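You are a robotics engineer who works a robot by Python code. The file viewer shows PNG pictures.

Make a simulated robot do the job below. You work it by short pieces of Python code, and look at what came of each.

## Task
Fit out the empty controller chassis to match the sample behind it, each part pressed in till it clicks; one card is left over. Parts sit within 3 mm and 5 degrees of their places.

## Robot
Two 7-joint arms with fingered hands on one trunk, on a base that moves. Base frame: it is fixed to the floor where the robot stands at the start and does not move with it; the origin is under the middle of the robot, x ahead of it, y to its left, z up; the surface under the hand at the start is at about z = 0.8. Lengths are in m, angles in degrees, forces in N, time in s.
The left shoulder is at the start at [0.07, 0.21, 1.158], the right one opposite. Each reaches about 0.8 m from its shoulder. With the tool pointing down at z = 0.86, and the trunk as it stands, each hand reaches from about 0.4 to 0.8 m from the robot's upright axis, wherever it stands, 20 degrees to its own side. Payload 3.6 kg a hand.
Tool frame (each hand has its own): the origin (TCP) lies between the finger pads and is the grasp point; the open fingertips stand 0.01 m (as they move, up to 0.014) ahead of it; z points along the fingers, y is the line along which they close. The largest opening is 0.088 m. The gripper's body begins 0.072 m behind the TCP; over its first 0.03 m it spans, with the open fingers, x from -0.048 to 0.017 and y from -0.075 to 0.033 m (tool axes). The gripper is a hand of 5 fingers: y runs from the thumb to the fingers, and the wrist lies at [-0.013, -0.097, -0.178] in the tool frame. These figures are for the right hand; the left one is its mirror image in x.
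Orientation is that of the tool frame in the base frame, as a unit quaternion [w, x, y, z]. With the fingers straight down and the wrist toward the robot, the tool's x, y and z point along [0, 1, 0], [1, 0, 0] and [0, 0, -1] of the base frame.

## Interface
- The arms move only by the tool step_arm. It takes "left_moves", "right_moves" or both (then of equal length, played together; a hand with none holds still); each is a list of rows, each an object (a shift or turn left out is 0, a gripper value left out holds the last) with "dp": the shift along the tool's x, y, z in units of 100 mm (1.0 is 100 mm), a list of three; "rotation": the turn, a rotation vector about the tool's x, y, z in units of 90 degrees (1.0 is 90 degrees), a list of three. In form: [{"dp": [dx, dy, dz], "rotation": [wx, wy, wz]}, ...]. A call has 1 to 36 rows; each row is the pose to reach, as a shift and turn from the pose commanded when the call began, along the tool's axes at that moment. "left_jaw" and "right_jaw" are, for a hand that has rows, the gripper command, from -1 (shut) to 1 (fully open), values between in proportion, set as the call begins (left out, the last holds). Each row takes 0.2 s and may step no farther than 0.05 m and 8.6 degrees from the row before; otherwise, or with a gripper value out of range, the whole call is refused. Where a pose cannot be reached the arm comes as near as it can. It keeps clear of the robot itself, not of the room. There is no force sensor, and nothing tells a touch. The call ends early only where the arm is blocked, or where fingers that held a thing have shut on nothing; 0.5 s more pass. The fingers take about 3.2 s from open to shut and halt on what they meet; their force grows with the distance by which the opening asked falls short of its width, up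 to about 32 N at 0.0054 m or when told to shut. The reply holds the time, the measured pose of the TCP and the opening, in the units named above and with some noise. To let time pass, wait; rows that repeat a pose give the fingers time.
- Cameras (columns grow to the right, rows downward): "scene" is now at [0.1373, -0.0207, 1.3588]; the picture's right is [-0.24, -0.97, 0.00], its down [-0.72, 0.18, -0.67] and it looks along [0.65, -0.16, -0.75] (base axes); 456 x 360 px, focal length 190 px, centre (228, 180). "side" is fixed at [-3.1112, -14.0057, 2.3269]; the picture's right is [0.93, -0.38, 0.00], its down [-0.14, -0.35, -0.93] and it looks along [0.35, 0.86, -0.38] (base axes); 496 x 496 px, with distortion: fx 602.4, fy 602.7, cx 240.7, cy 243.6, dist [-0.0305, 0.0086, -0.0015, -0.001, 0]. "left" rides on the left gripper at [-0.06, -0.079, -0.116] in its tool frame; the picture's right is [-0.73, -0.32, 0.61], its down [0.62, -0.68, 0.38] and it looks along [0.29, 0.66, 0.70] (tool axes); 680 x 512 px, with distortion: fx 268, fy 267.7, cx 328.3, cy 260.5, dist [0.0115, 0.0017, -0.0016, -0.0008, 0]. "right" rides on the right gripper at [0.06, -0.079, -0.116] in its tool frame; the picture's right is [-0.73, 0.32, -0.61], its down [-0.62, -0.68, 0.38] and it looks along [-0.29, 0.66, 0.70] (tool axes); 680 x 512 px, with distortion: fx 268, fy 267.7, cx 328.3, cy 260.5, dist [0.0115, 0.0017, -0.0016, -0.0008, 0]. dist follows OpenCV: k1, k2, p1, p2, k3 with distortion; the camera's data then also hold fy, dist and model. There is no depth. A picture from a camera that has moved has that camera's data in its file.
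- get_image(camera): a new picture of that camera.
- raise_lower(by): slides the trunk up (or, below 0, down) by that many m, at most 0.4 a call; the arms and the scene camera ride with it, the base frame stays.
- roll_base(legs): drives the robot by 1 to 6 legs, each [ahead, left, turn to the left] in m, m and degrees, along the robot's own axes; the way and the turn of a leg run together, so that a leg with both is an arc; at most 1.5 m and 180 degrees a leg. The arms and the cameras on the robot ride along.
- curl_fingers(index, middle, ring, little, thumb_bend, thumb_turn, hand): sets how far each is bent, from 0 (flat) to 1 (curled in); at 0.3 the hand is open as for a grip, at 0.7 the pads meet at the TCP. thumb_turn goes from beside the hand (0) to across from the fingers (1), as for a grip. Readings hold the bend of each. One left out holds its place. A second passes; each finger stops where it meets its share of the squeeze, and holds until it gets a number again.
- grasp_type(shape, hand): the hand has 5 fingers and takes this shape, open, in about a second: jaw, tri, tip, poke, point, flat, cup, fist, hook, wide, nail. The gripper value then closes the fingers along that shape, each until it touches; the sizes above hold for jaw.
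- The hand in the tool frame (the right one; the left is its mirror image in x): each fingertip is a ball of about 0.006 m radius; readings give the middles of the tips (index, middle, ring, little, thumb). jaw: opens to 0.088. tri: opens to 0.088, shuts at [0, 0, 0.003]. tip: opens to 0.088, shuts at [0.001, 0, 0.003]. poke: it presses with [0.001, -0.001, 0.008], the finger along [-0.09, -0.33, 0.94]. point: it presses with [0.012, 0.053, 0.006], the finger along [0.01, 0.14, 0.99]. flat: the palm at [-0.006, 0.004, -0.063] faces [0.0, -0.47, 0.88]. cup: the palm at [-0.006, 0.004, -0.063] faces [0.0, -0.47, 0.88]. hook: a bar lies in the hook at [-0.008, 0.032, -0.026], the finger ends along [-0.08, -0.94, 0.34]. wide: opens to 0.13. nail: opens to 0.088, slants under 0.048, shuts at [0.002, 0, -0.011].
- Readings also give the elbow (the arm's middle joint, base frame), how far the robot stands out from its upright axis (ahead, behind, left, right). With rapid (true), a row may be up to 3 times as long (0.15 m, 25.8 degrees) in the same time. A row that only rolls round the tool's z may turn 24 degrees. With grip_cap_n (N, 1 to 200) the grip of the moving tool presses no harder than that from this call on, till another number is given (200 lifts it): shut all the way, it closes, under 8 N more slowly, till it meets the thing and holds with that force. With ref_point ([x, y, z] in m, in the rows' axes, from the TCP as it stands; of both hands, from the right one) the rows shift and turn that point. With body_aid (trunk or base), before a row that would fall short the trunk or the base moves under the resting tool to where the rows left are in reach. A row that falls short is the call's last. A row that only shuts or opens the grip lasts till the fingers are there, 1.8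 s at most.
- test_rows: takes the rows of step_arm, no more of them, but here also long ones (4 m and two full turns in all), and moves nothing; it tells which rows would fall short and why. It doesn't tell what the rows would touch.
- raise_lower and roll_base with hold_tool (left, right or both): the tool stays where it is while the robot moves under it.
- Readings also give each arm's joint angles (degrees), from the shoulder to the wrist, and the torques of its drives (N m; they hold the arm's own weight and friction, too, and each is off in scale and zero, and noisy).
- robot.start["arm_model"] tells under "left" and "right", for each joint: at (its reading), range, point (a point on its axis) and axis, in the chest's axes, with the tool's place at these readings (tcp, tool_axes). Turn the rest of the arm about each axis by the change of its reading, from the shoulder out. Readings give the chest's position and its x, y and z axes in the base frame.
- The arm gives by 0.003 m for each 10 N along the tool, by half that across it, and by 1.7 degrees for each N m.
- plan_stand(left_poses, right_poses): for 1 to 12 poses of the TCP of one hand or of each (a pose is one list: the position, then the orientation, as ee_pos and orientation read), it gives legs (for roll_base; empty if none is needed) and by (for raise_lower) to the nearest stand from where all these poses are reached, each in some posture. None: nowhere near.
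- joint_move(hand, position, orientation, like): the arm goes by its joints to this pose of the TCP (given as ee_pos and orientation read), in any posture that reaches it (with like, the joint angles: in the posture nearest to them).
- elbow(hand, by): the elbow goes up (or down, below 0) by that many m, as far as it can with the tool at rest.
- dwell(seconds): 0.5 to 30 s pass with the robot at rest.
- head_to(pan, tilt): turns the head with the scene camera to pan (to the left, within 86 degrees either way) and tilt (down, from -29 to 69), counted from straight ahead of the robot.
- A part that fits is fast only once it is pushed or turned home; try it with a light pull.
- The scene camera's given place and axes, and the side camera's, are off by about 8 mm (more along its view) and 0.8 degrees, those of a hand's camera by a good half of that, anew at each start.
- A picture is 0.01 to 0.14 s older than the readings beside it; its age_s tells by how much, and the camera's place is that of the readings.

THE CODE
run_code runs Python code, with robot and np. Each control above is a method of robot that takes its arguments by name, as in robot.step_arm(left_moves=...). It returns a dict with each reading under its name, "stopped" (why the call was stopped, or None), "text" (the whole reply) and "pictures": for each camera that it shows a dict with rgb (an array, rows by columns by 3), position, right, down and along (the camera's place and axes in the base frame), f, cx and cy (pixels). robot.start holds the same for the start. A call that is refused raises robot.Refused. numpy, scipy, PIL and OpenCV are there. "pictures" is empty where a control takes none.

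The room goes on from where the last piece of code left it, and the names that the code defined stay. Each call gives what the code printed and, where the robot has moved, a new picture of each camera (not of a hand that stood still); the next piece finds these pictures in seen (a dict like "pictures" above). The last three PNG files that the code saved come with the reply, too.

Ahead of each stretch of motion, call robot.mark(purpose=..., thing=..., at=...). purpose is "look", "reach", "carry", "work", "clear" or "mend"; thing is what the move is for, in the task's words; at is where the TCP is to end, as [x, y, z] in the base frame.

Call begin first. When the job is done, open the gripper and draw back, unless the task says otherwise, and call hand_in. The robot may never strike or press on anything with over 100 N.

Request:
begin()

```text
The code runs in /workdir/runs/start0.
time_s: 0.0
left_ee_pos: [0.5556, 0.1505, 1.0977]
left_orientation: [-0.001, 0.707, 0.708, 0.0]
left_width: 0.0876
left_shape: jaw
left_bend: [0.3, 0.3, 0.3, 0.3, 0.3, 0.97]
left_fingertips: [[-0.0048, 0.0482, 0.0018], [0.0086, 0.0496, 0.0029], [0.023, 0.0502, 0.0003], [0.0361, 0.0474, -0.0155], [-0.0005, -0.0498, 0.0002]]
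left_joint angles: [106.9, 45.0, -89.5, 106.5, 72.2, -81.0, 63.0]
left_joint torques: [12.38, -1.64, 6.1, -2.04, -0.33, 0.54, -0.14]
left_elbow: [0.2971, 0.4083, 1.2272]
right_ee_pos: [0.5289, -0.2152, 1.0676]
right_orientation: [0.0, 0.707, 0.707, -0.001]
right_width: 0.0876
right_shape: jaw
right_bend: [0.3, 0.3, 0.3, 0.3, 0.3, 0.97]
right_fingertips: [[0.0056, 0.0486, 0.0018], [-0.0085, 0.0503, 0.003], [-0.0228, 0.0493, 0.001], [-0.0363, 0.0472, -0.0157], [-0.0001, -0.0505, 0.0013]]
right_joint angles: [97.9, 57.9, -82.5, 115.1, -111.4, 80.9, -122.1]
right_joint torques: [11.32, -1.42, 4.86, -0.31, -0.39, -0.19, 0.03]
right_elbow: [0.2535, -0.4547, 1.1857]
trunk travel left (down, up): [-0.693, 0.247]
robot x, y, heading: [-0.0006, -0.0023, -0.0]
stands out: [0.618, 0.267, 0.47, 0.522]
chest position: [0.0044, -0.0009, 1.1575]
chest axes: [[1.0, 0.0, -0.0029], [0.0, 1.0, 0.0003], [0.0029, -0.0003, 1.0]]
head pan, tilt: [-13.7, 48.1]
at 0 s; pictures: scene, right, left, side
```

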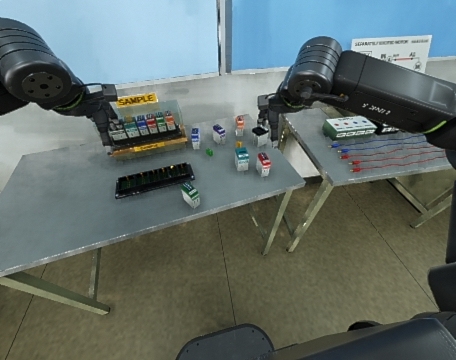

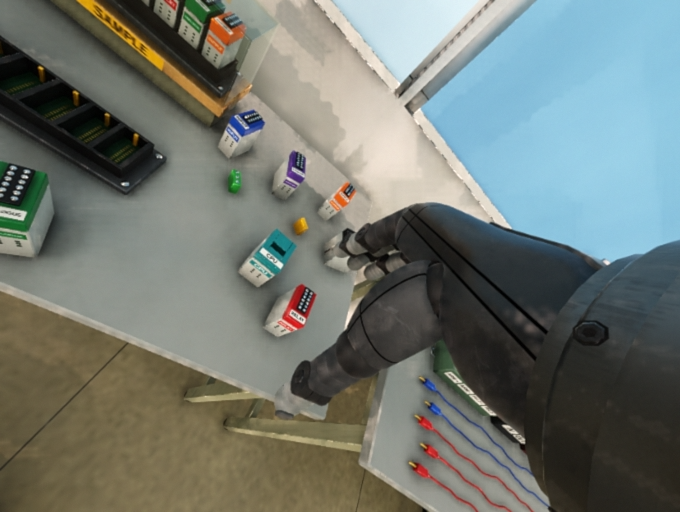

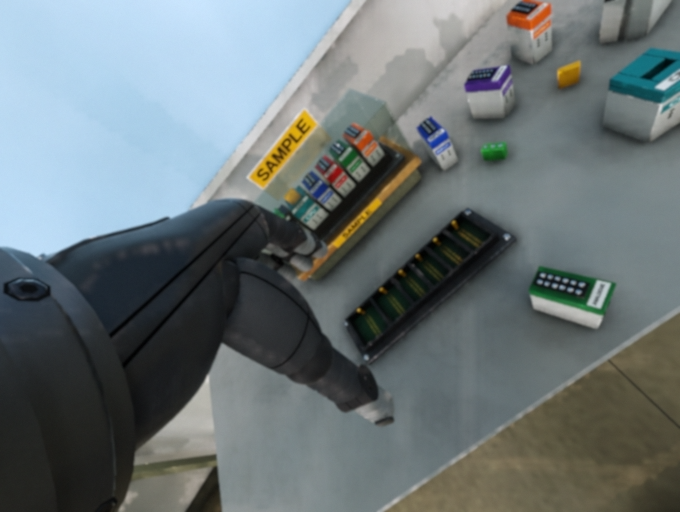

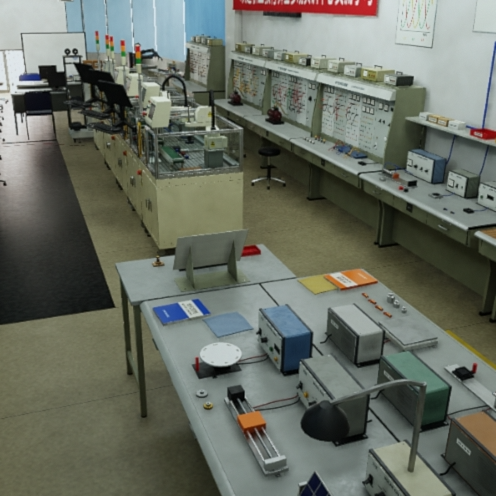

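```python
import cv2, json
from PIL import Image
print(robot.start.keys())
P=robot.start['pictures']
for k,v in P.items():
    print(k,{a:(b if a!='rgb' else b.shape) for a,b in v.items()})
print(robot.start['arm_model'])
def crop(p,box,s,name):
    im=Image.fromarray(p['rgb']).crop(box); im=im.resize((int(im.width*s),int(im.height*s)),Image.BICUBIC); im.save(name)
crop(P['scene'],(90,80,310,220),6,'a.png')
crop(P['left'],(230,70,530,380),4,'b.png')
crop(P['right'],(0,0,400,350),3,'c.png')
```

```text
dict_keys(['stopped', 'text', 'time_s', 'left_ee_pos', 'left_orientation', 'left_width', 'left_shape', 'left_bend', 'left_fingertips', 'left_joint angles', 'left_joint torques', 'left_elbow', 'right_ee_pos', 'right_orientation', 'right_width', 'right_shape', 'right_bend', 'right_fingertips', 'right_joint angles', 'right_joint torques', 'right_elbow', 'trunk travel left (down, up)', 'robot x, y, heading', 'stands out', 'chest position', 'chest axes', 'head pan, tilt', 'pictures', 'arm_model'])
scene {'position': array([ 0.1373, -0.0207,  1.3588]), 'right': array([-2.367e-01, -9.716e-01,  4.000e-04]), 'down': array([-0.7246,  0.1762, -0.6663]), 'along': array([ 0.6473, -0.158 , -0.7457]), 'f': 190.5, 'cx': 228.0, 'cy': 180.0, 'age_s': 0.024, 'rgb': (360, 456, 3)}
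right {'position': array([ 0.4494, -0.1553,  1.1862]), 'right': array([ 0.3251, -0.7259,  0.6061]), 'down': array([-0.6815, -0.6243, -0.3821]), 'along': array([ 0.6557, -0.2888, -0.6976]), 'f': 268.0, 'cx': 328.3, 'cy': 260.5, 'fy': 267.7, 'dist': array([ 0.0115,  0.0017, -0.0016, -0.0008,  0.    ]), 'model': 'radial', 'age_s': 0.027, 'rgb': (512, 680, 3)}
left {'position': array([0.4755, 0.0917, 1.2131]), 'right': array([-0.3235, -0.7256, -0.6074]), 'down': array([-0.6827,  0.6234, -0.3812]), 'along': array([ 0.6552,  0.2913, -0.697 ]), 'f': 268.0, 'cx': 328.3, 'cy': 260.5, 'fy': 267.7, 'dist': array([ 0.0115,  0.0017, -0.0016, -0.0008,  0.    ]), 'model': 'radial', 'age_s': 0.035, 'rgb': (512, 680, 3)}
side {'position': array([ -3.1112, -14.0057,   2.3269]), 'right': array([ 0.925 , -0.3799,  0.    ]), 'down': array([-0.1437, -0.3499, -0.9257]), 'along': array([ 0.3517,  0.8563, -0.3782]), 'f': 602.4, 'cx': 240.7, 'cy': 243.6, 'fy': 602.7, 'dist': array([-0.0305,  0.0086, -0.0015, -0.001 ,  0.    ]), 'model': 'radial', 'age_s': 0.022, 'rgb': (496, 496, 3)}
{'left': {'at': [106.87, 45.0, -89.53, 106.54, 72.2, -80.97, 62.96], 'range': [[-66.0, 170.0], [-23.0, 147.0], [-147.0, 147.0], [2.0, 144.0], [-164.0, 164.0], [-81.0, 81.0], [-172.0, 172.0]], 'point': [[0.0666, 0.1427, 0.0003], [0.0666, 0.2106, 0.0003], [0.1288, 0.2757, 0.0193], [0.2936, 0.4069, 0.0701], [0.3603, 0.3389, 0.0913], [0.4501, 0.1648, 0.1205], [0.4834, 0.1648, 0.0767]], 'axis': [[0.0, -1.0, 0.0003], [-0.293, 0.0002, 0.9561], [-0.6761, -0.7072, -0.207], [0.2985, -0.006, -0.9544], [-0.4534, 0.8791, -0.1473], [-0.7084, -0.4557, -0.5391], [-0.6054, -0.0004, 0.7959]], 'slides': [False, False, False, False, False, False, False], 'tcp': [0.5478, 0.1523, -0.0569], 'tool_axes': [[-0.0011, 1.0, -0.0004], [1.0, 0.0011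, 0.0045], [0.0045, -0.0004, -1.0]]}, 'right': {'at': [97.95, 57.85, -82.48, 115.06, -111.36, 80.95, -122.13], 'range': [[-66.0, 170.0], [-23.0, 147.0], [-147.0, 147.0], [2.0, 144.0], [-164.0, 164.0], [-81.0, 81.0], [-172.0, 172.0]], 'point': [[0.0666, -0.1421, 0.0004], [0.0666, -0.21, 0.0004], [0.1151, -0.2879, 0.0073], [0.2518, -0.4544, 0.0307], [0.3236, -0.3922, 0.0537], [0.4251, -0.2265, 0.0919], [0.4584, -0.2266, 0.0481]], 'axis': [[0.0, -1.0, 0.0003], [0.1412, -0.0003, -0.99], [0.5268, -0.8467, 0.0754], [-0.2496, -0.0694, 0.9659], [0.5129, 0.8366, 0.1926], [-0.674, 0.5314, -0.5132], [0.6057, 0.0, -0.7957]], 'slides': [False, False, False, False, False, False, False], 'tcp': [0.5229, -0.214, -0.0855], 'tool_axes': [[-0.0005, 1.0, -0.0004], [1.0, 0.0005, 0.0049], [0.0049, -0.0004, -1.0]]}}
at 0 s; pictures: a.png, b.png, c.png
```

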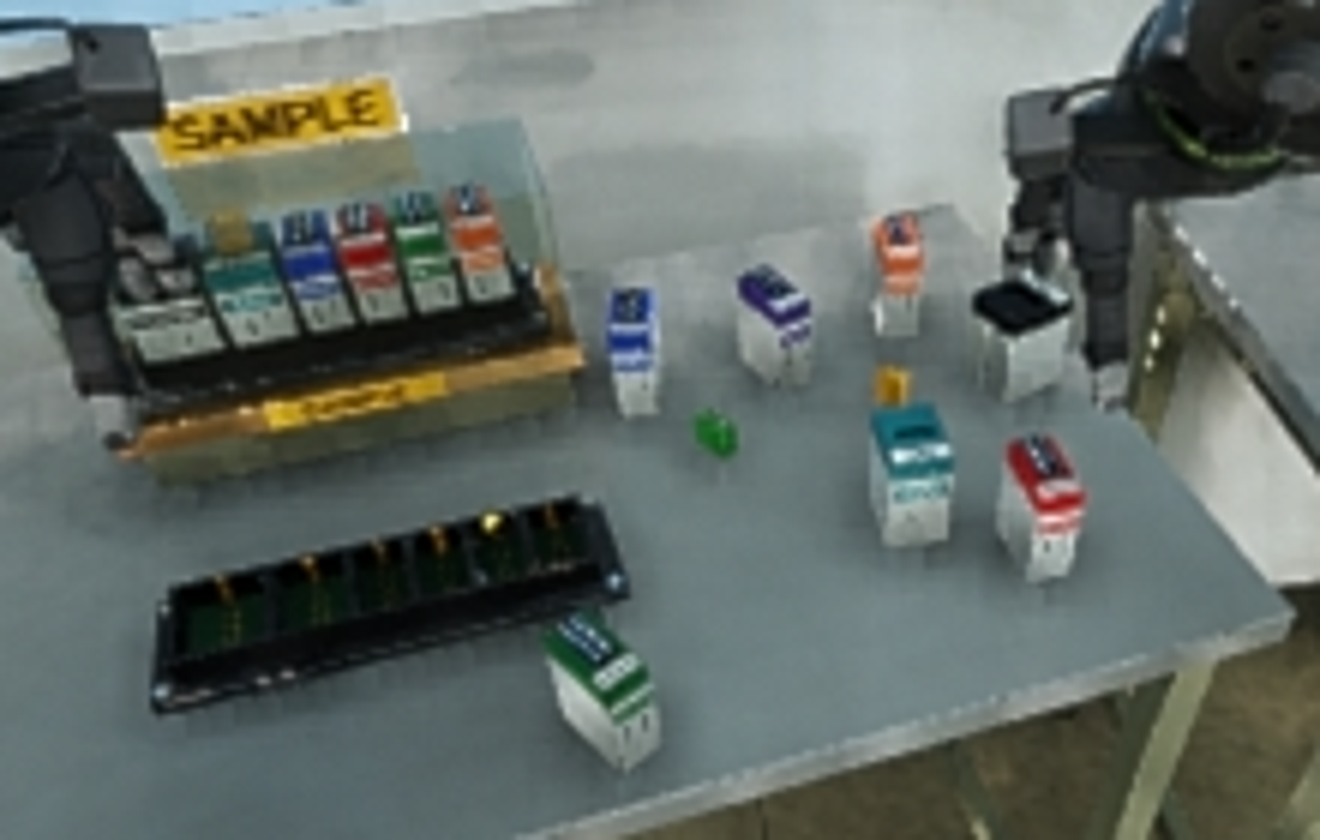

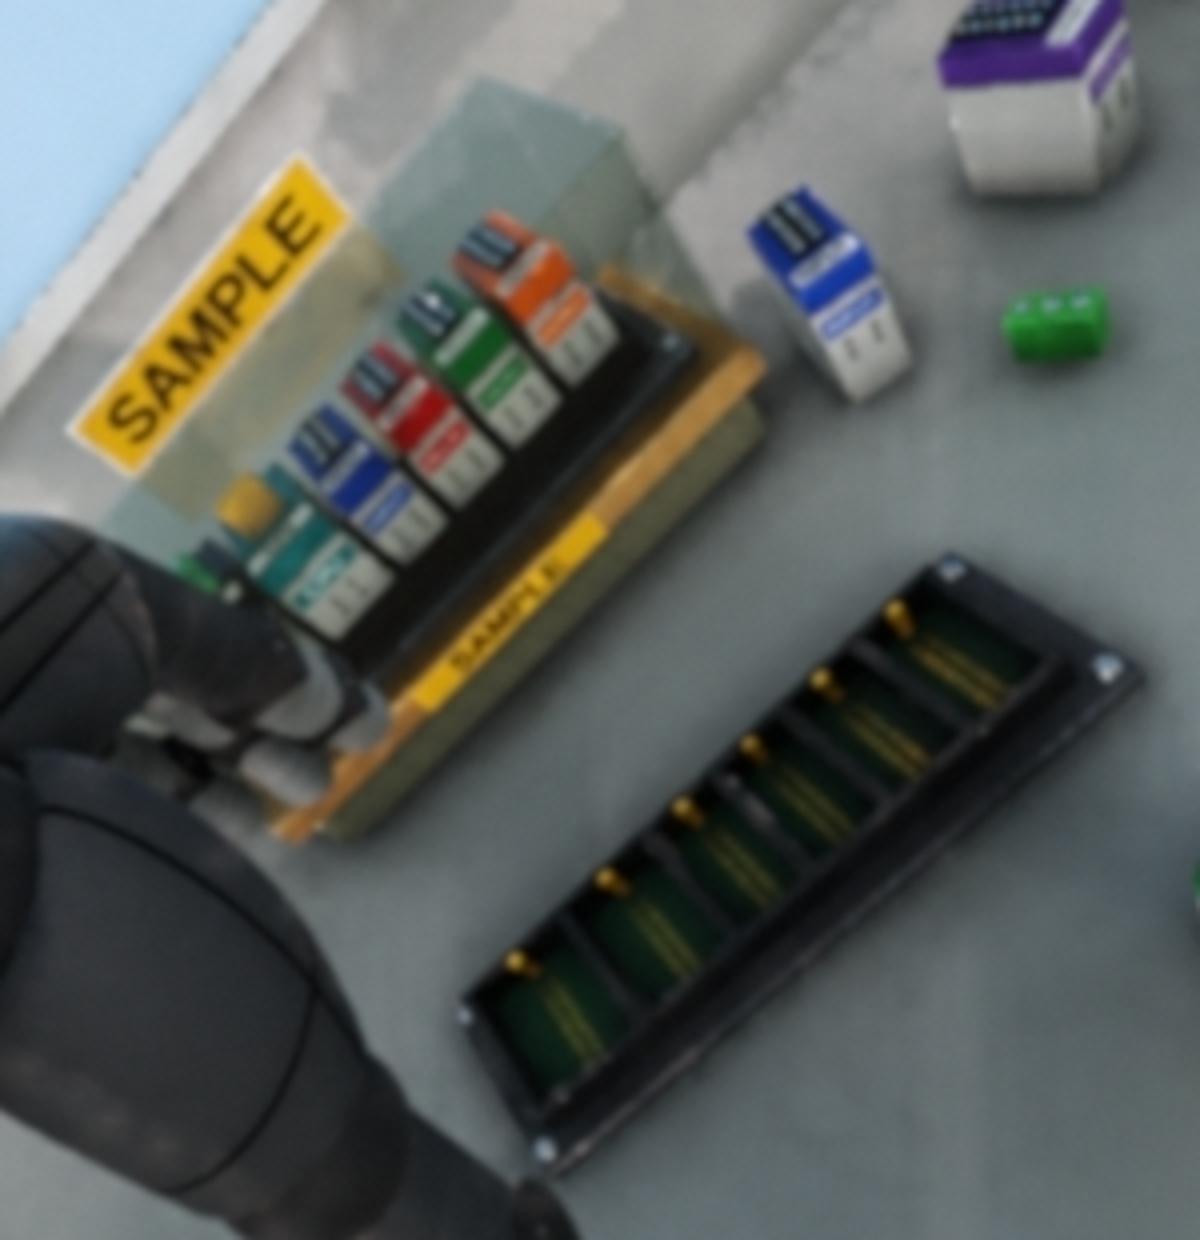

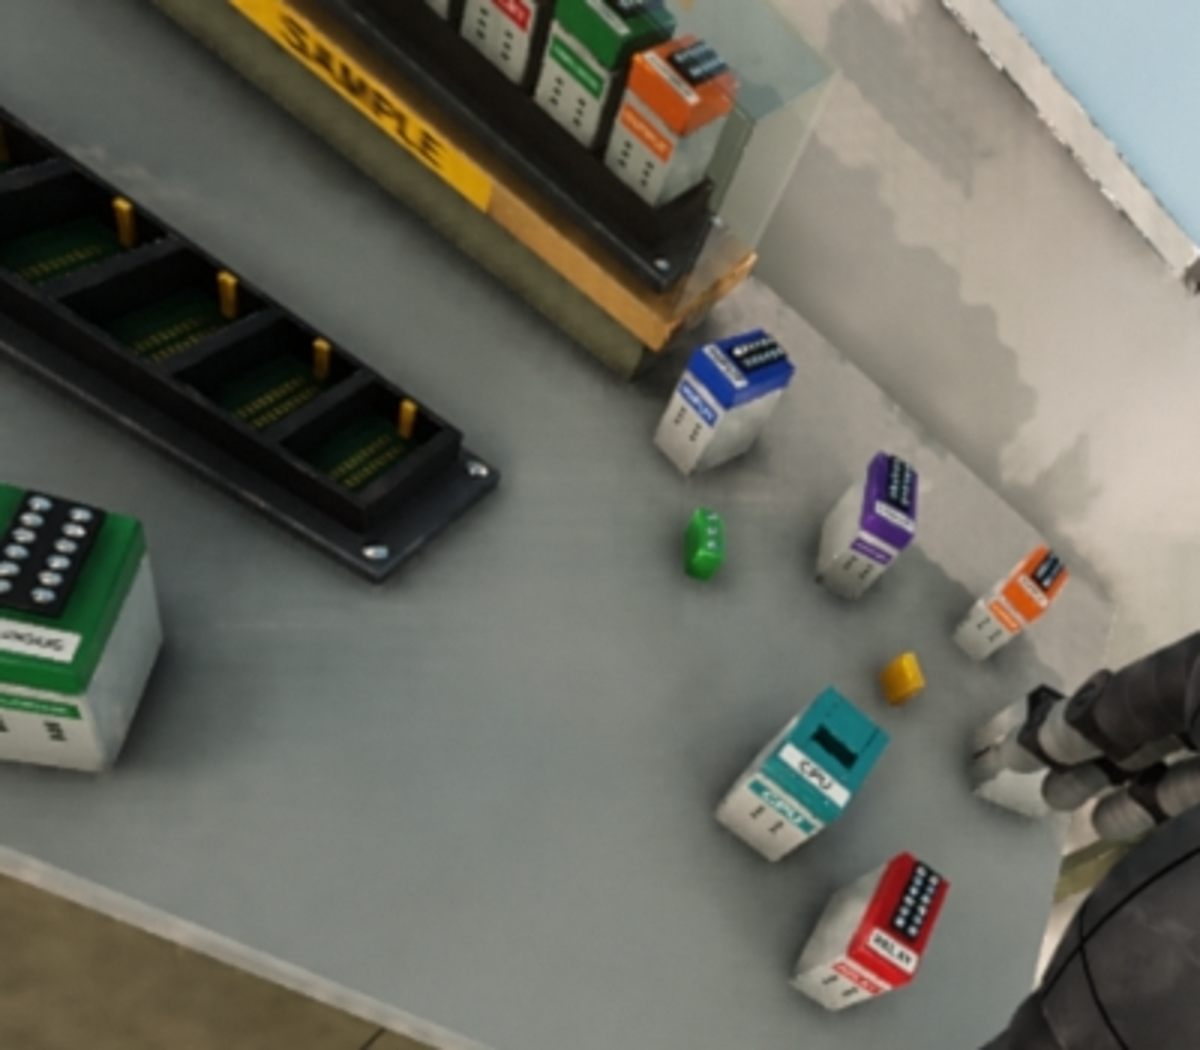

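```python
from scipy.spatial.transform import Rotation as Rot
from scipy.optimize import least_squares
def grab(cam,n=4):
    ims=[];ps=[]
    for i in range(n):
        r=robot.get_image(camera=cam); p=r['pictures'][cam]; ims.append(p['rgb'].astype(float)); ps.append(p)
    q=dict(ps[-1]); q['rgb']=np.clip(np.mean(ims,0),0,255).astype(np.uint8)
    for k in ['position','right','down','along']:
        q[k]=np.mean([p[k] for p in ps],0)
    q['r']={k:v for k,v in r.items() if k!='pictures'}
    return q
def KD(p):
    K=np.array([[p['f'],0,p['cx']],[0,p.get('fy',p['f']),p['cy']],[0,0,1.]]); D=np.array(p.get('dist',np.zeros(5)),float); return K,D
def Rc(p):
    M=np.array([p['right'],p['down'],p['along']],float).T
    U,_,Vt=np.linalg.svd(M); return U@Vt
def proj(p,X):
    X=np.atleast_2d(np.array(X,float)); K,D=KD(p); Xc=(X-p['position'])@Rc(p)
    return cv2.projectPoints(Xc,np.zeros(3),np.zeros(3),K,D)[0].reshape(-1,2)
def ray(p,uv):
    K,D=KD(p); n=cv2.undistortPoints(np.array(uv,float).reshape(-1,1,2),K,D).reshape(-1,2)
    d=np.c_[n,np.ones(len(n))]@Rc(p).T; return d/np.linalg.norm(d,axis=1)[:,None]
def onz(p,uv,z):
    d=ray(p,uv); t=(z-p['position'][2])/d[:,2]; return p['position']+d*t[:,None]
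def tri(obs):
    A=np.zeros((3,3));b=np.zeros(3)
    for p,uv in obs:
        d=ray(p,uv)[0]; M=np.eye(3)-np.outer(d,d); A+=M; b+=M@p['position']
    X=np.linalg.solve(A,b); return X,[np.round(proj(p,X)[0]-uv,1).tolist() for p,uv in obs]
def ortho(p,z,xr,yr,res=0.0005,name=None,grid=0.02):
    xs=np.arange(xr[1],xr[0],-res); ys=np.arange(yr[1],yr[0],-res)
    Y,X=np.meshgrid(ys,xs); uv=proj(p,np.c_[X.ravel(),Y.ravel(),np.full(X.size,z)]).astype(np.float32)
    im=cv2.remap(p['rgb'],uv[:,0].reshape(X.shape),uv[:,1].reshape(X.shape),cv2.INTER_CUBIC)
    if grid:
        ov=im.copy()
        for x in np.arange(np.ceil(xr[0]/grid)*grid,xr[1],grid):
            r=int(round((xr[1]-x)/res)); cv2.line(ov,(0,r),(im.shape[1],r),(255,255,0),1)
        for y in np.arange(np.ceil(yr[0]/grid)*grid,yr[1],grid):
            c=int(round((yr[1]-y)/res)); cv2.line(ov,(c,0),(c,im.shape[0]),(255,255,0),1)
        im=cv2.addWeighted(im,.75,ov,.25,0)
        for x in np.arange(np.ceil(xr[0]/grid)*grid,xr[1],grid):
            r=int(round((xr[1]-x)/res)); cv2.putText(im,'%.3f'%x,(2,r-2),0,.4,(255,255,0),1)
        for y in np.arange(np.ceil(yr[0]/grid)*grid,yr[1],grid):
            c=int(round((yr[1]-y)/res)); cv2.putText(im,'%.2f'%y,(c+1,10),0,.35,(255,255,0),1)
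    if name: Image.fromarray(im).save(name)
    return im
r=robot.get_image(camera='scene'); print(r['text'][:500], r.keys())
S0=grab('scene',6);L0=grab('left',6);R0=grab('right',6)
for p in (S0,L0,R0): print(p['position'],p['along'])
ortho(S0,0.8,(0.4,0.95),(-0.4,0.35),0.0006,'a.png',0.05)
ortho(L0,0.8,(0.4,0.95),(-0.4,0.35),0.0006,'b.png',0.05)
ortho(R0,0.8,(0.4,0.95),(-0.4,0.35),0.0006,'c.png',0.05)
```

```text
taken dict_keys(['stopped', 'text', 'taken', 'pictures'])
[ 0.1373 -0.0207  1.3588] [ 0.6473 -0.158  -0.7457]
[0.4755 0.0917 1.2131] [ 0.6552  0.2913 -0.697 ]
[ 0.4494 -0.1553  1.1862] [ 0.6557 -0.2888 -0.6976]
at 0 s; pictures: a.png, b.png, c.png
```

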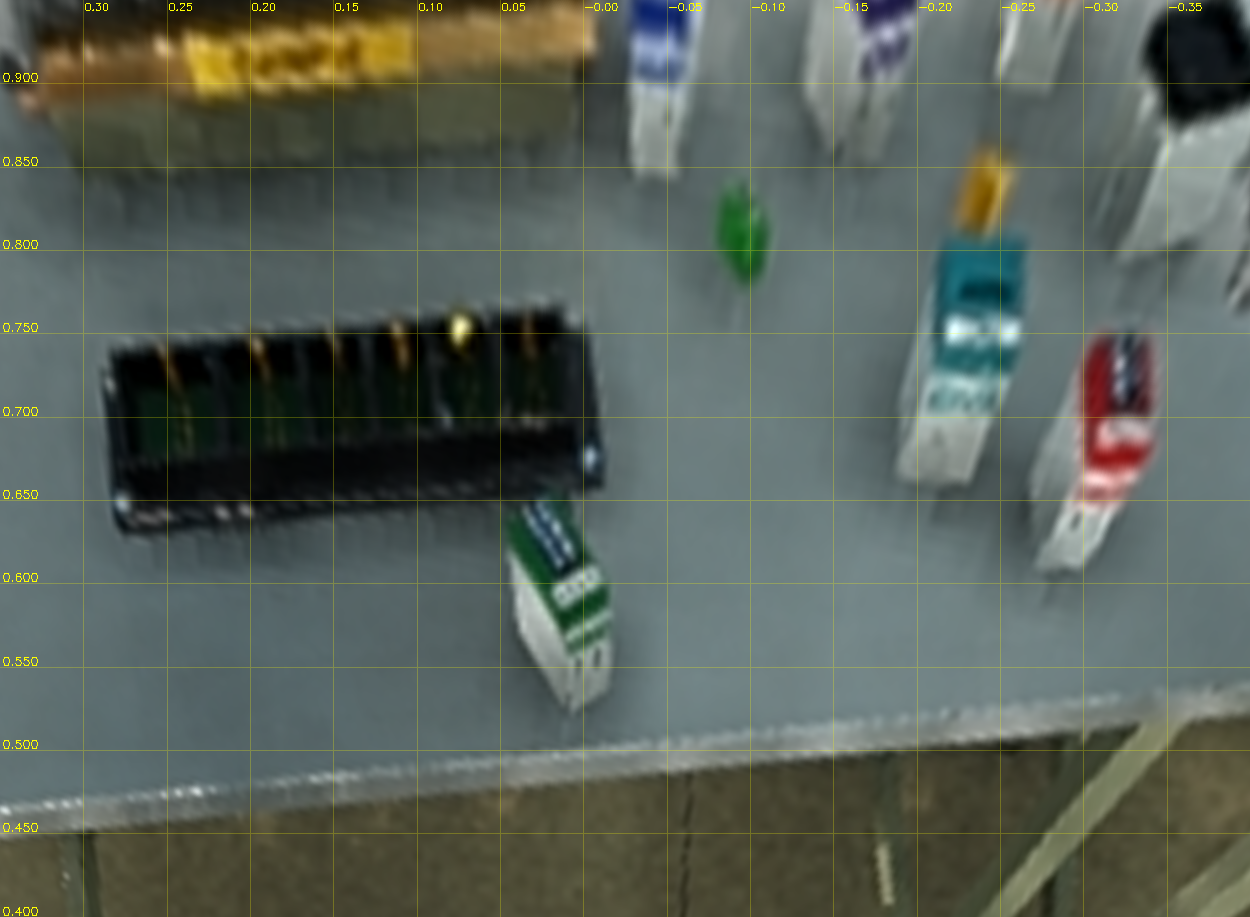

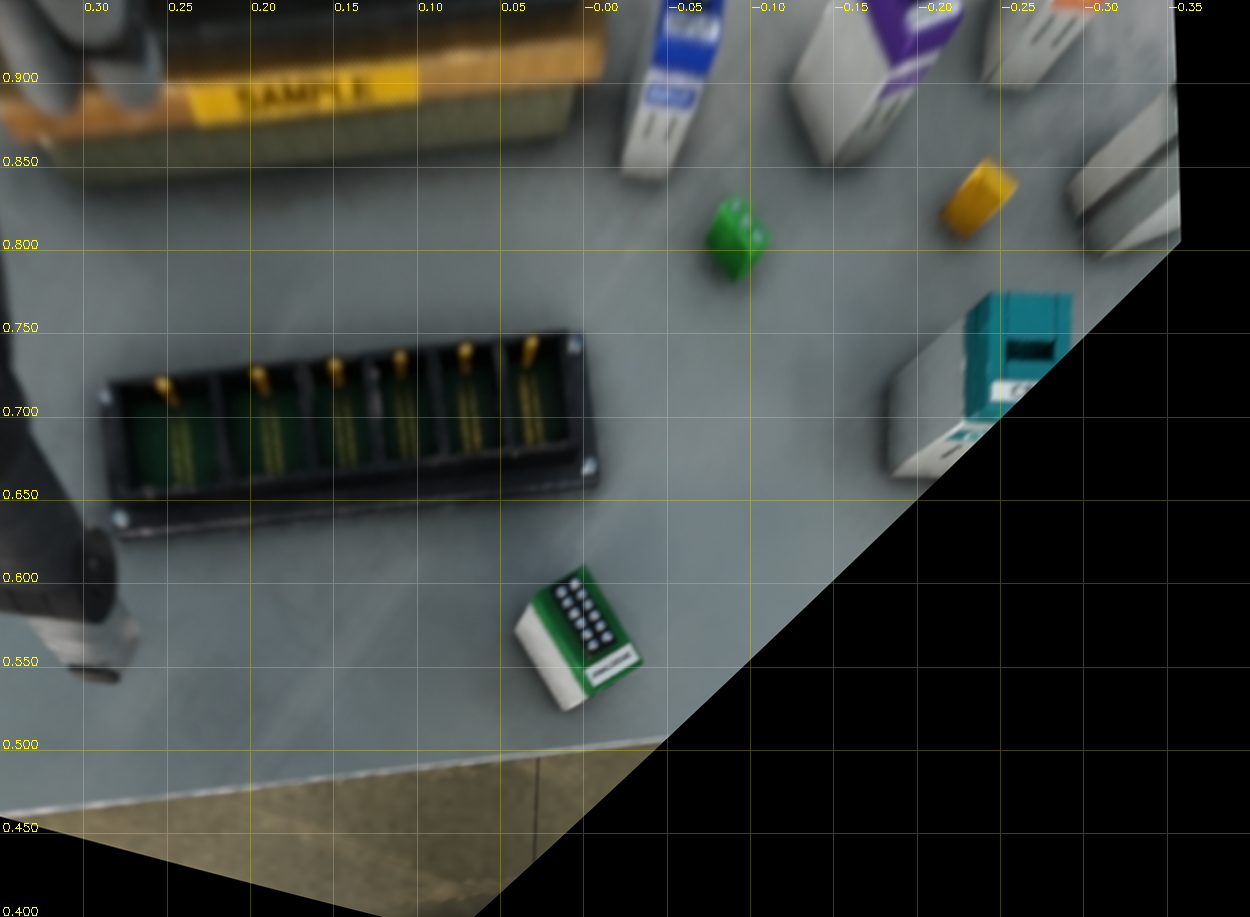

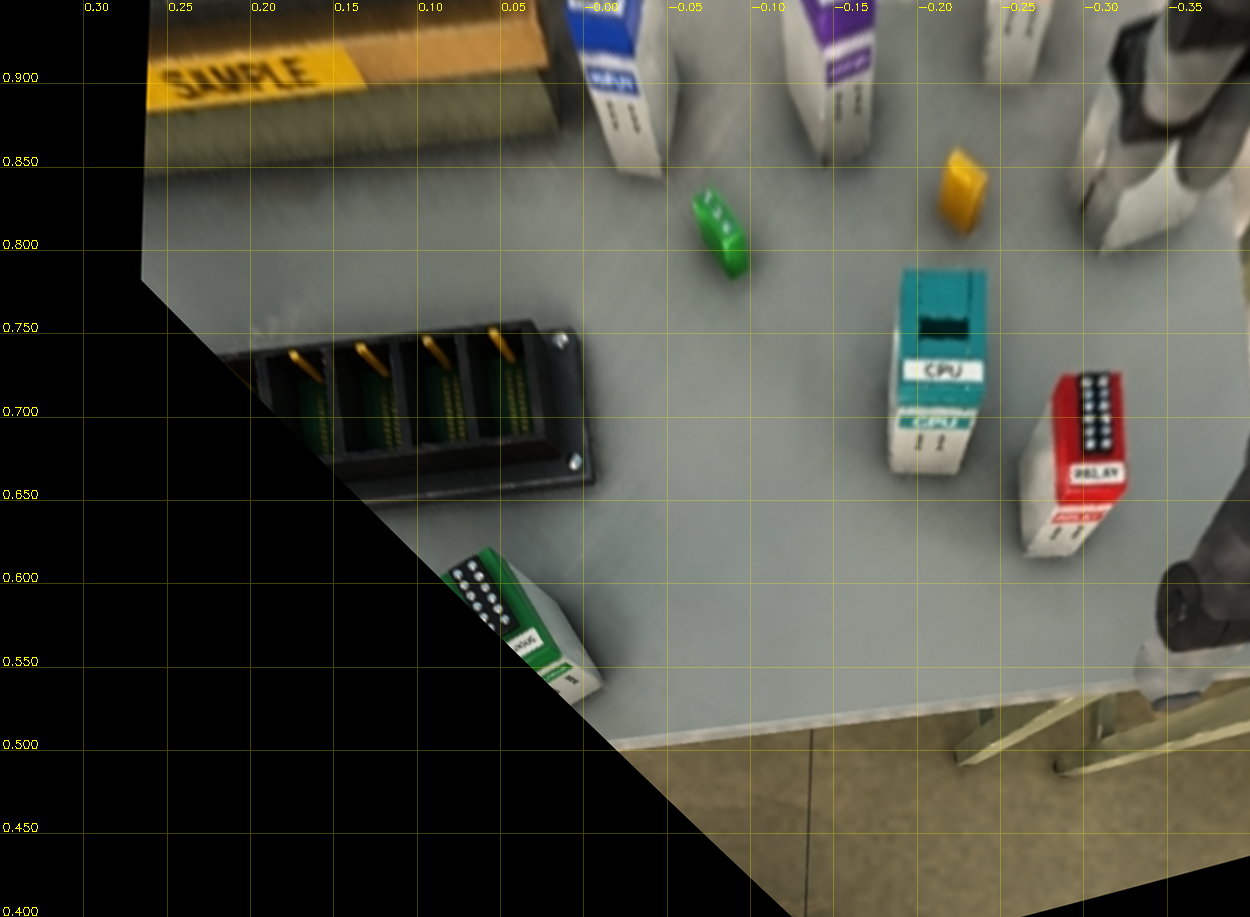

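```python
def zoom(p,box,s,name=None,step=10,gamma=1.0,pts=None,lines=None):
    x0,y0,x1,y1=box
    M=np.array([[s,0,-x0*s],[0,s,-y0*s]],float)
    im=cv2.warpAffine(p['rgb'],M,(int((x1-x0)*s),int((y1-y0)*s)),flags=cv2.INTER_CUBIC)
    if gamma!=1: im=(255*(im/255.)**gamma).astype(np.uint8)
    if step:
        for x in range(int(np.ceil(x0/step)*step),x1,step):
            c=int((x-x0)*s); cv2.line(im,(c,0),(c,8),(255,255,0),1); cv2.putText(im,str(x),(c+2,20),0,.4,(255,255,0),1)
        for y in range(int(np.ceil(y0/step)*step),y1,step):
            c=int((y-y0)*s); cv2.line(im,(0,c),(8,c),(255,255,0),1); cv2.putText(im,str(y),(10,c+4),0,.4,(255,255,0),1)
    if pts is not None:
        for u,v in proj(p,pts):
            cv2.circle(im,(int(round((u-x0)*s)),int(round((v-y0)*s))),3,(255,0,255),1,cv2.LINE_AA)
    if lines is not None:
        for a,b in lines:
            uv=(proj(p,[a,b])-[x0,y0])*s
            if np.abs(uv).max()<1e5:
                cv2.line(im,tuple(np.round(uv[0]).astype(int).tolist()),tuple(np.round(uv[1]).astype(int).tolist()),(255,0,255),1,cv2.LINE_AA)
    if name: Image.fromarray(im).save(name)
    return im
zoom(R0,(200,100,380,345),5,'a.png')
zoom(L0,(400,0,680,180),5,'b.png')
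zoom(S0,(180,105,290,185),12,'c.png',gamma=0.7)
```

```text
at 0 s; pictures: a.png, b.png, c.png
```

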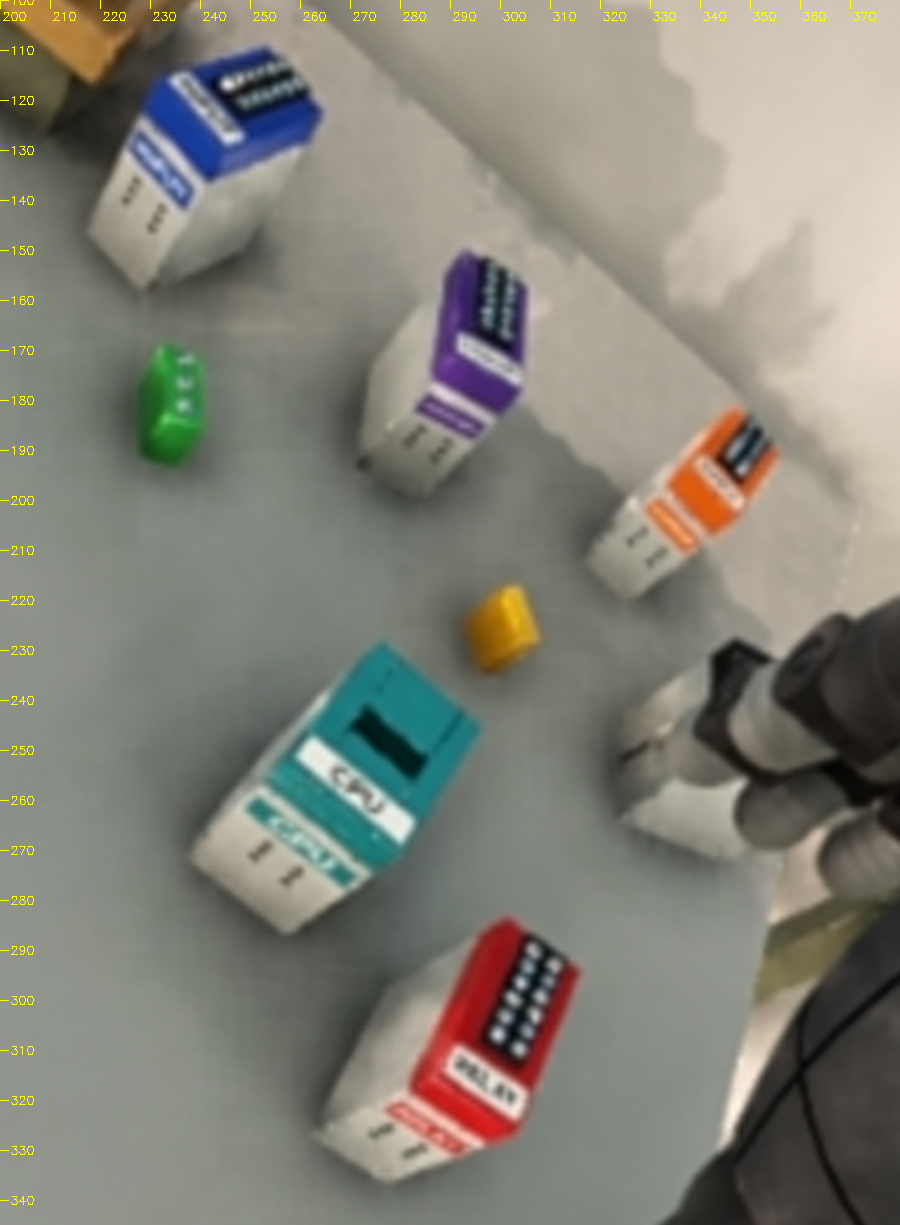

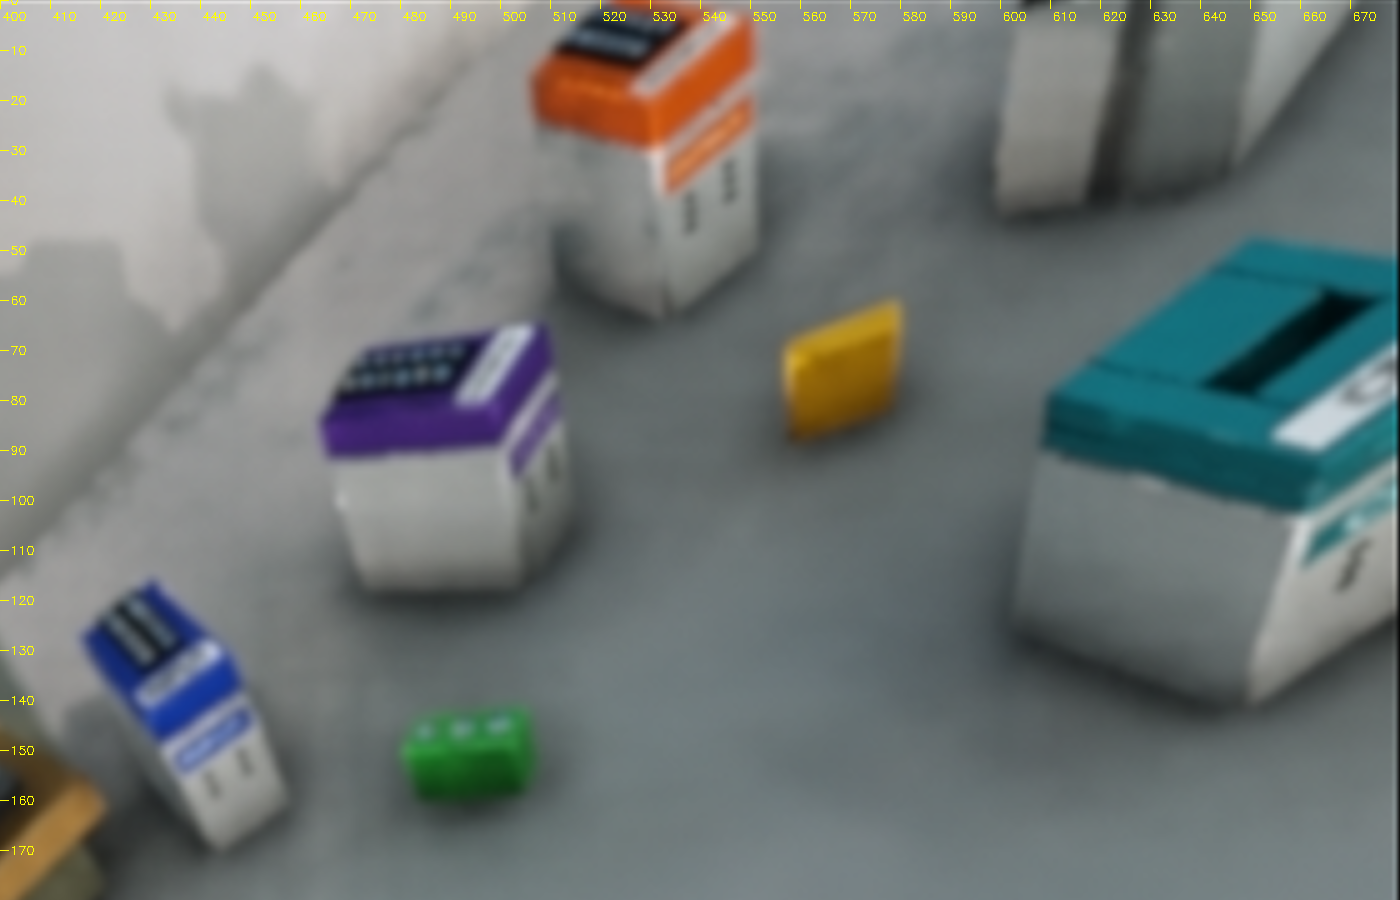

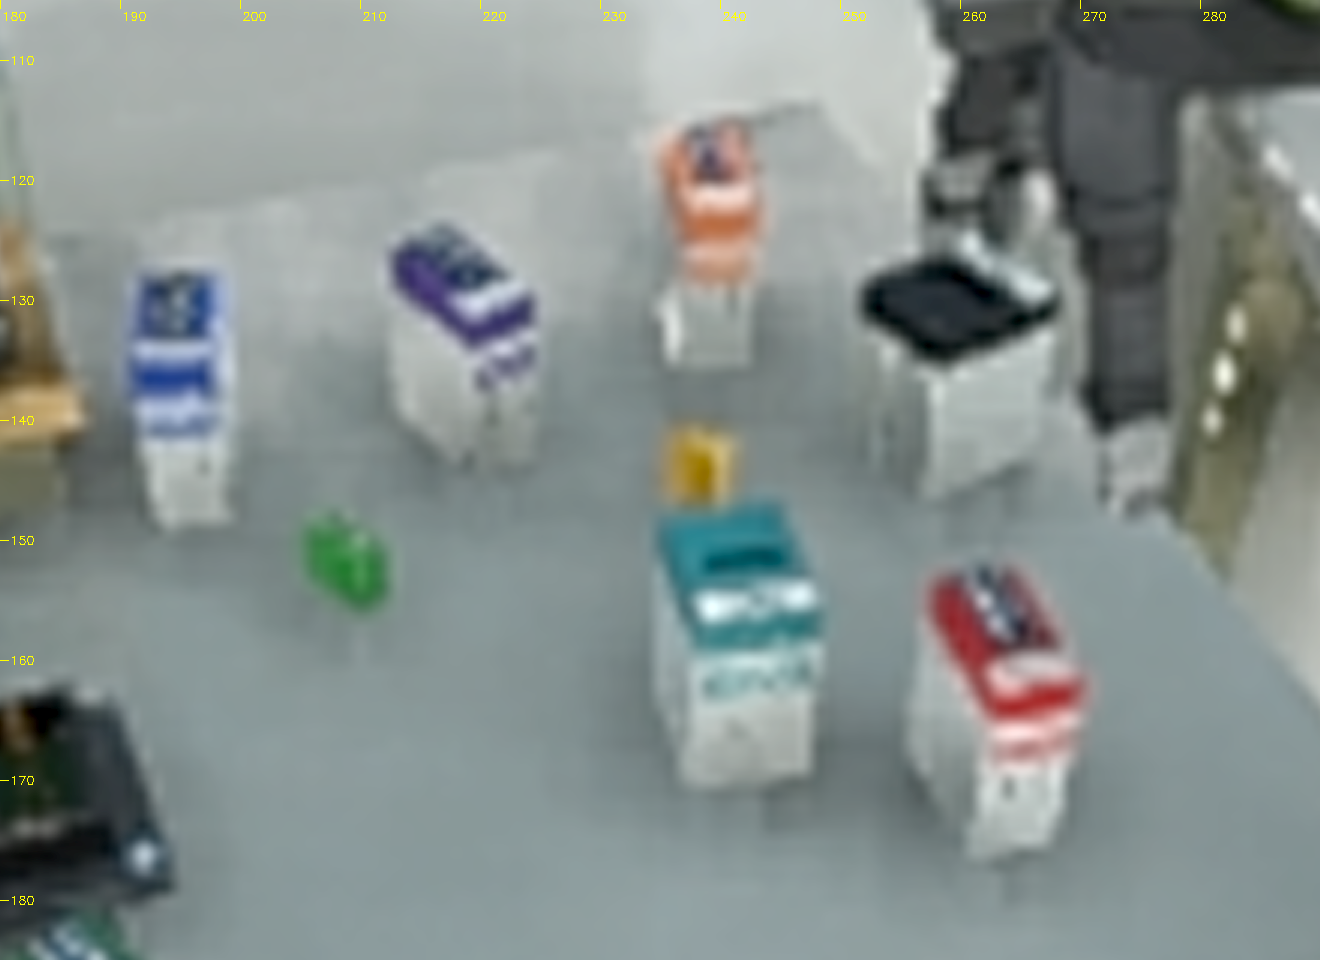

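```python
def a_(x,y): return (200+x/5,100+y/5)
def b_(x,y): return (400+x/5,y/5)
def c_(x,y): return (180+x/12,105+y/12)
for n,o in {
'cpu top back left':[(R0,a_(383,641)),(L0,b_(1048,396))],
'cpu top back right':[(R0,a_(482,725)),(L0,b_(1252,237))],
'cpu bot front left':[(R0,a_(190,858)),(L0,b_(1252,704)),(S0,c_(682,786))],
'blue bot FL':[(R0,a_(88,232)),(L0,b_(217,853)),(S0,c_(152,528))],
'blue bot FR':[(R0,a_(143,291)),(L0,b_(291,799)),(S0,c_(230,524))],
'blue top BL':[(R0,a_(265,46)),(L0,b_(80,636))],
'blue top BR':[(R0,a_(323,108)),(L0,b_(155,580))],
'plug mid screw':[(R0,a_(185,382)),(L0,b_(462,729))],
'orange bot FL':[(R0,a_(586,560)),(L0,b_(662,321)),(S0,c_(668,366))],
'orange bot FR':[(R0,a_(630,601)),(L0,b_(759,243)),(S0,c_(750,366))],
'socket BL':[(R0,a_(368,704)),(L0,b_(1198,386))],
'socket BR':[(R0,a_(428,757)),(L0,b_(1328,289))],
}.items():
    X,e=tri(o); print(n,X.round(4),e)
zoom(R0,(0,20,180,270),5,'a.png',gamma=0.55)
zoom(L0,(335,195,525,375),6,'b.png',gamma=0.55)
zoom(L0,(250,100,420,280),6,'c.png',gamma=0.8)
```

```text
cpu top back left [ 0.7232 -0.1851  0.8726] [[-0.7, 0.6], [-0.6, -1.0]]
cpu top back right [ 0.7208 -0.2241  0.8751] [[-0.7, 0.6], [-0.6, -1.1]]
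cpu bot front left [ 0.6663 -0.186   0.799 ] [[-0.1, 1.1], [-0.4, -0.7], [-0.3, -0.1]]
blue bot FL [ 0.8457 -0.0231  0.8013] [[0.4, 1.0], [0.7, -0.9], [-0.7, 0.0]]
blue bot FR [ 0.8393 -0.0512  0.8036] [[0.9, 1.4], [1.1, -0.7], [-1.0, -0.1]]
blue top BL [ 0.9006 -0.0297  0.8751] [[-0.1, 0.1], [-0.1, -0.1]]
blue top BR [ 0.8945 -0.0572  0.8766] [[-0.5, 0.5], [-0.3, -0.7]]
plug mid screw [ 0.7955 -0.0855  0.8274] [[-0.4, 0.3], [-0.3, -0.4]]
orange bot FL [ 0.9076 -0.2449  0.7946] [[0.7, 0.8], [0.4, -1.1], [-0.6, 0.3]]
orange bot FR [ 0.9021 -0.2746  0.7962] [[1.1, 2.6], [0.7, -0.9], [-1.4, -0.2]]
socket BL [ 0.6992 -0.1923  0.8743] [[-0.7, 0.6], [-0.6, -1.0]]
socket BR [ 0.698  -0.2156  0.8748] [[-0.6, 0.5], [-0.5, -0.9]]
at 0 s; pictures: a.png, b.png, c.png
```

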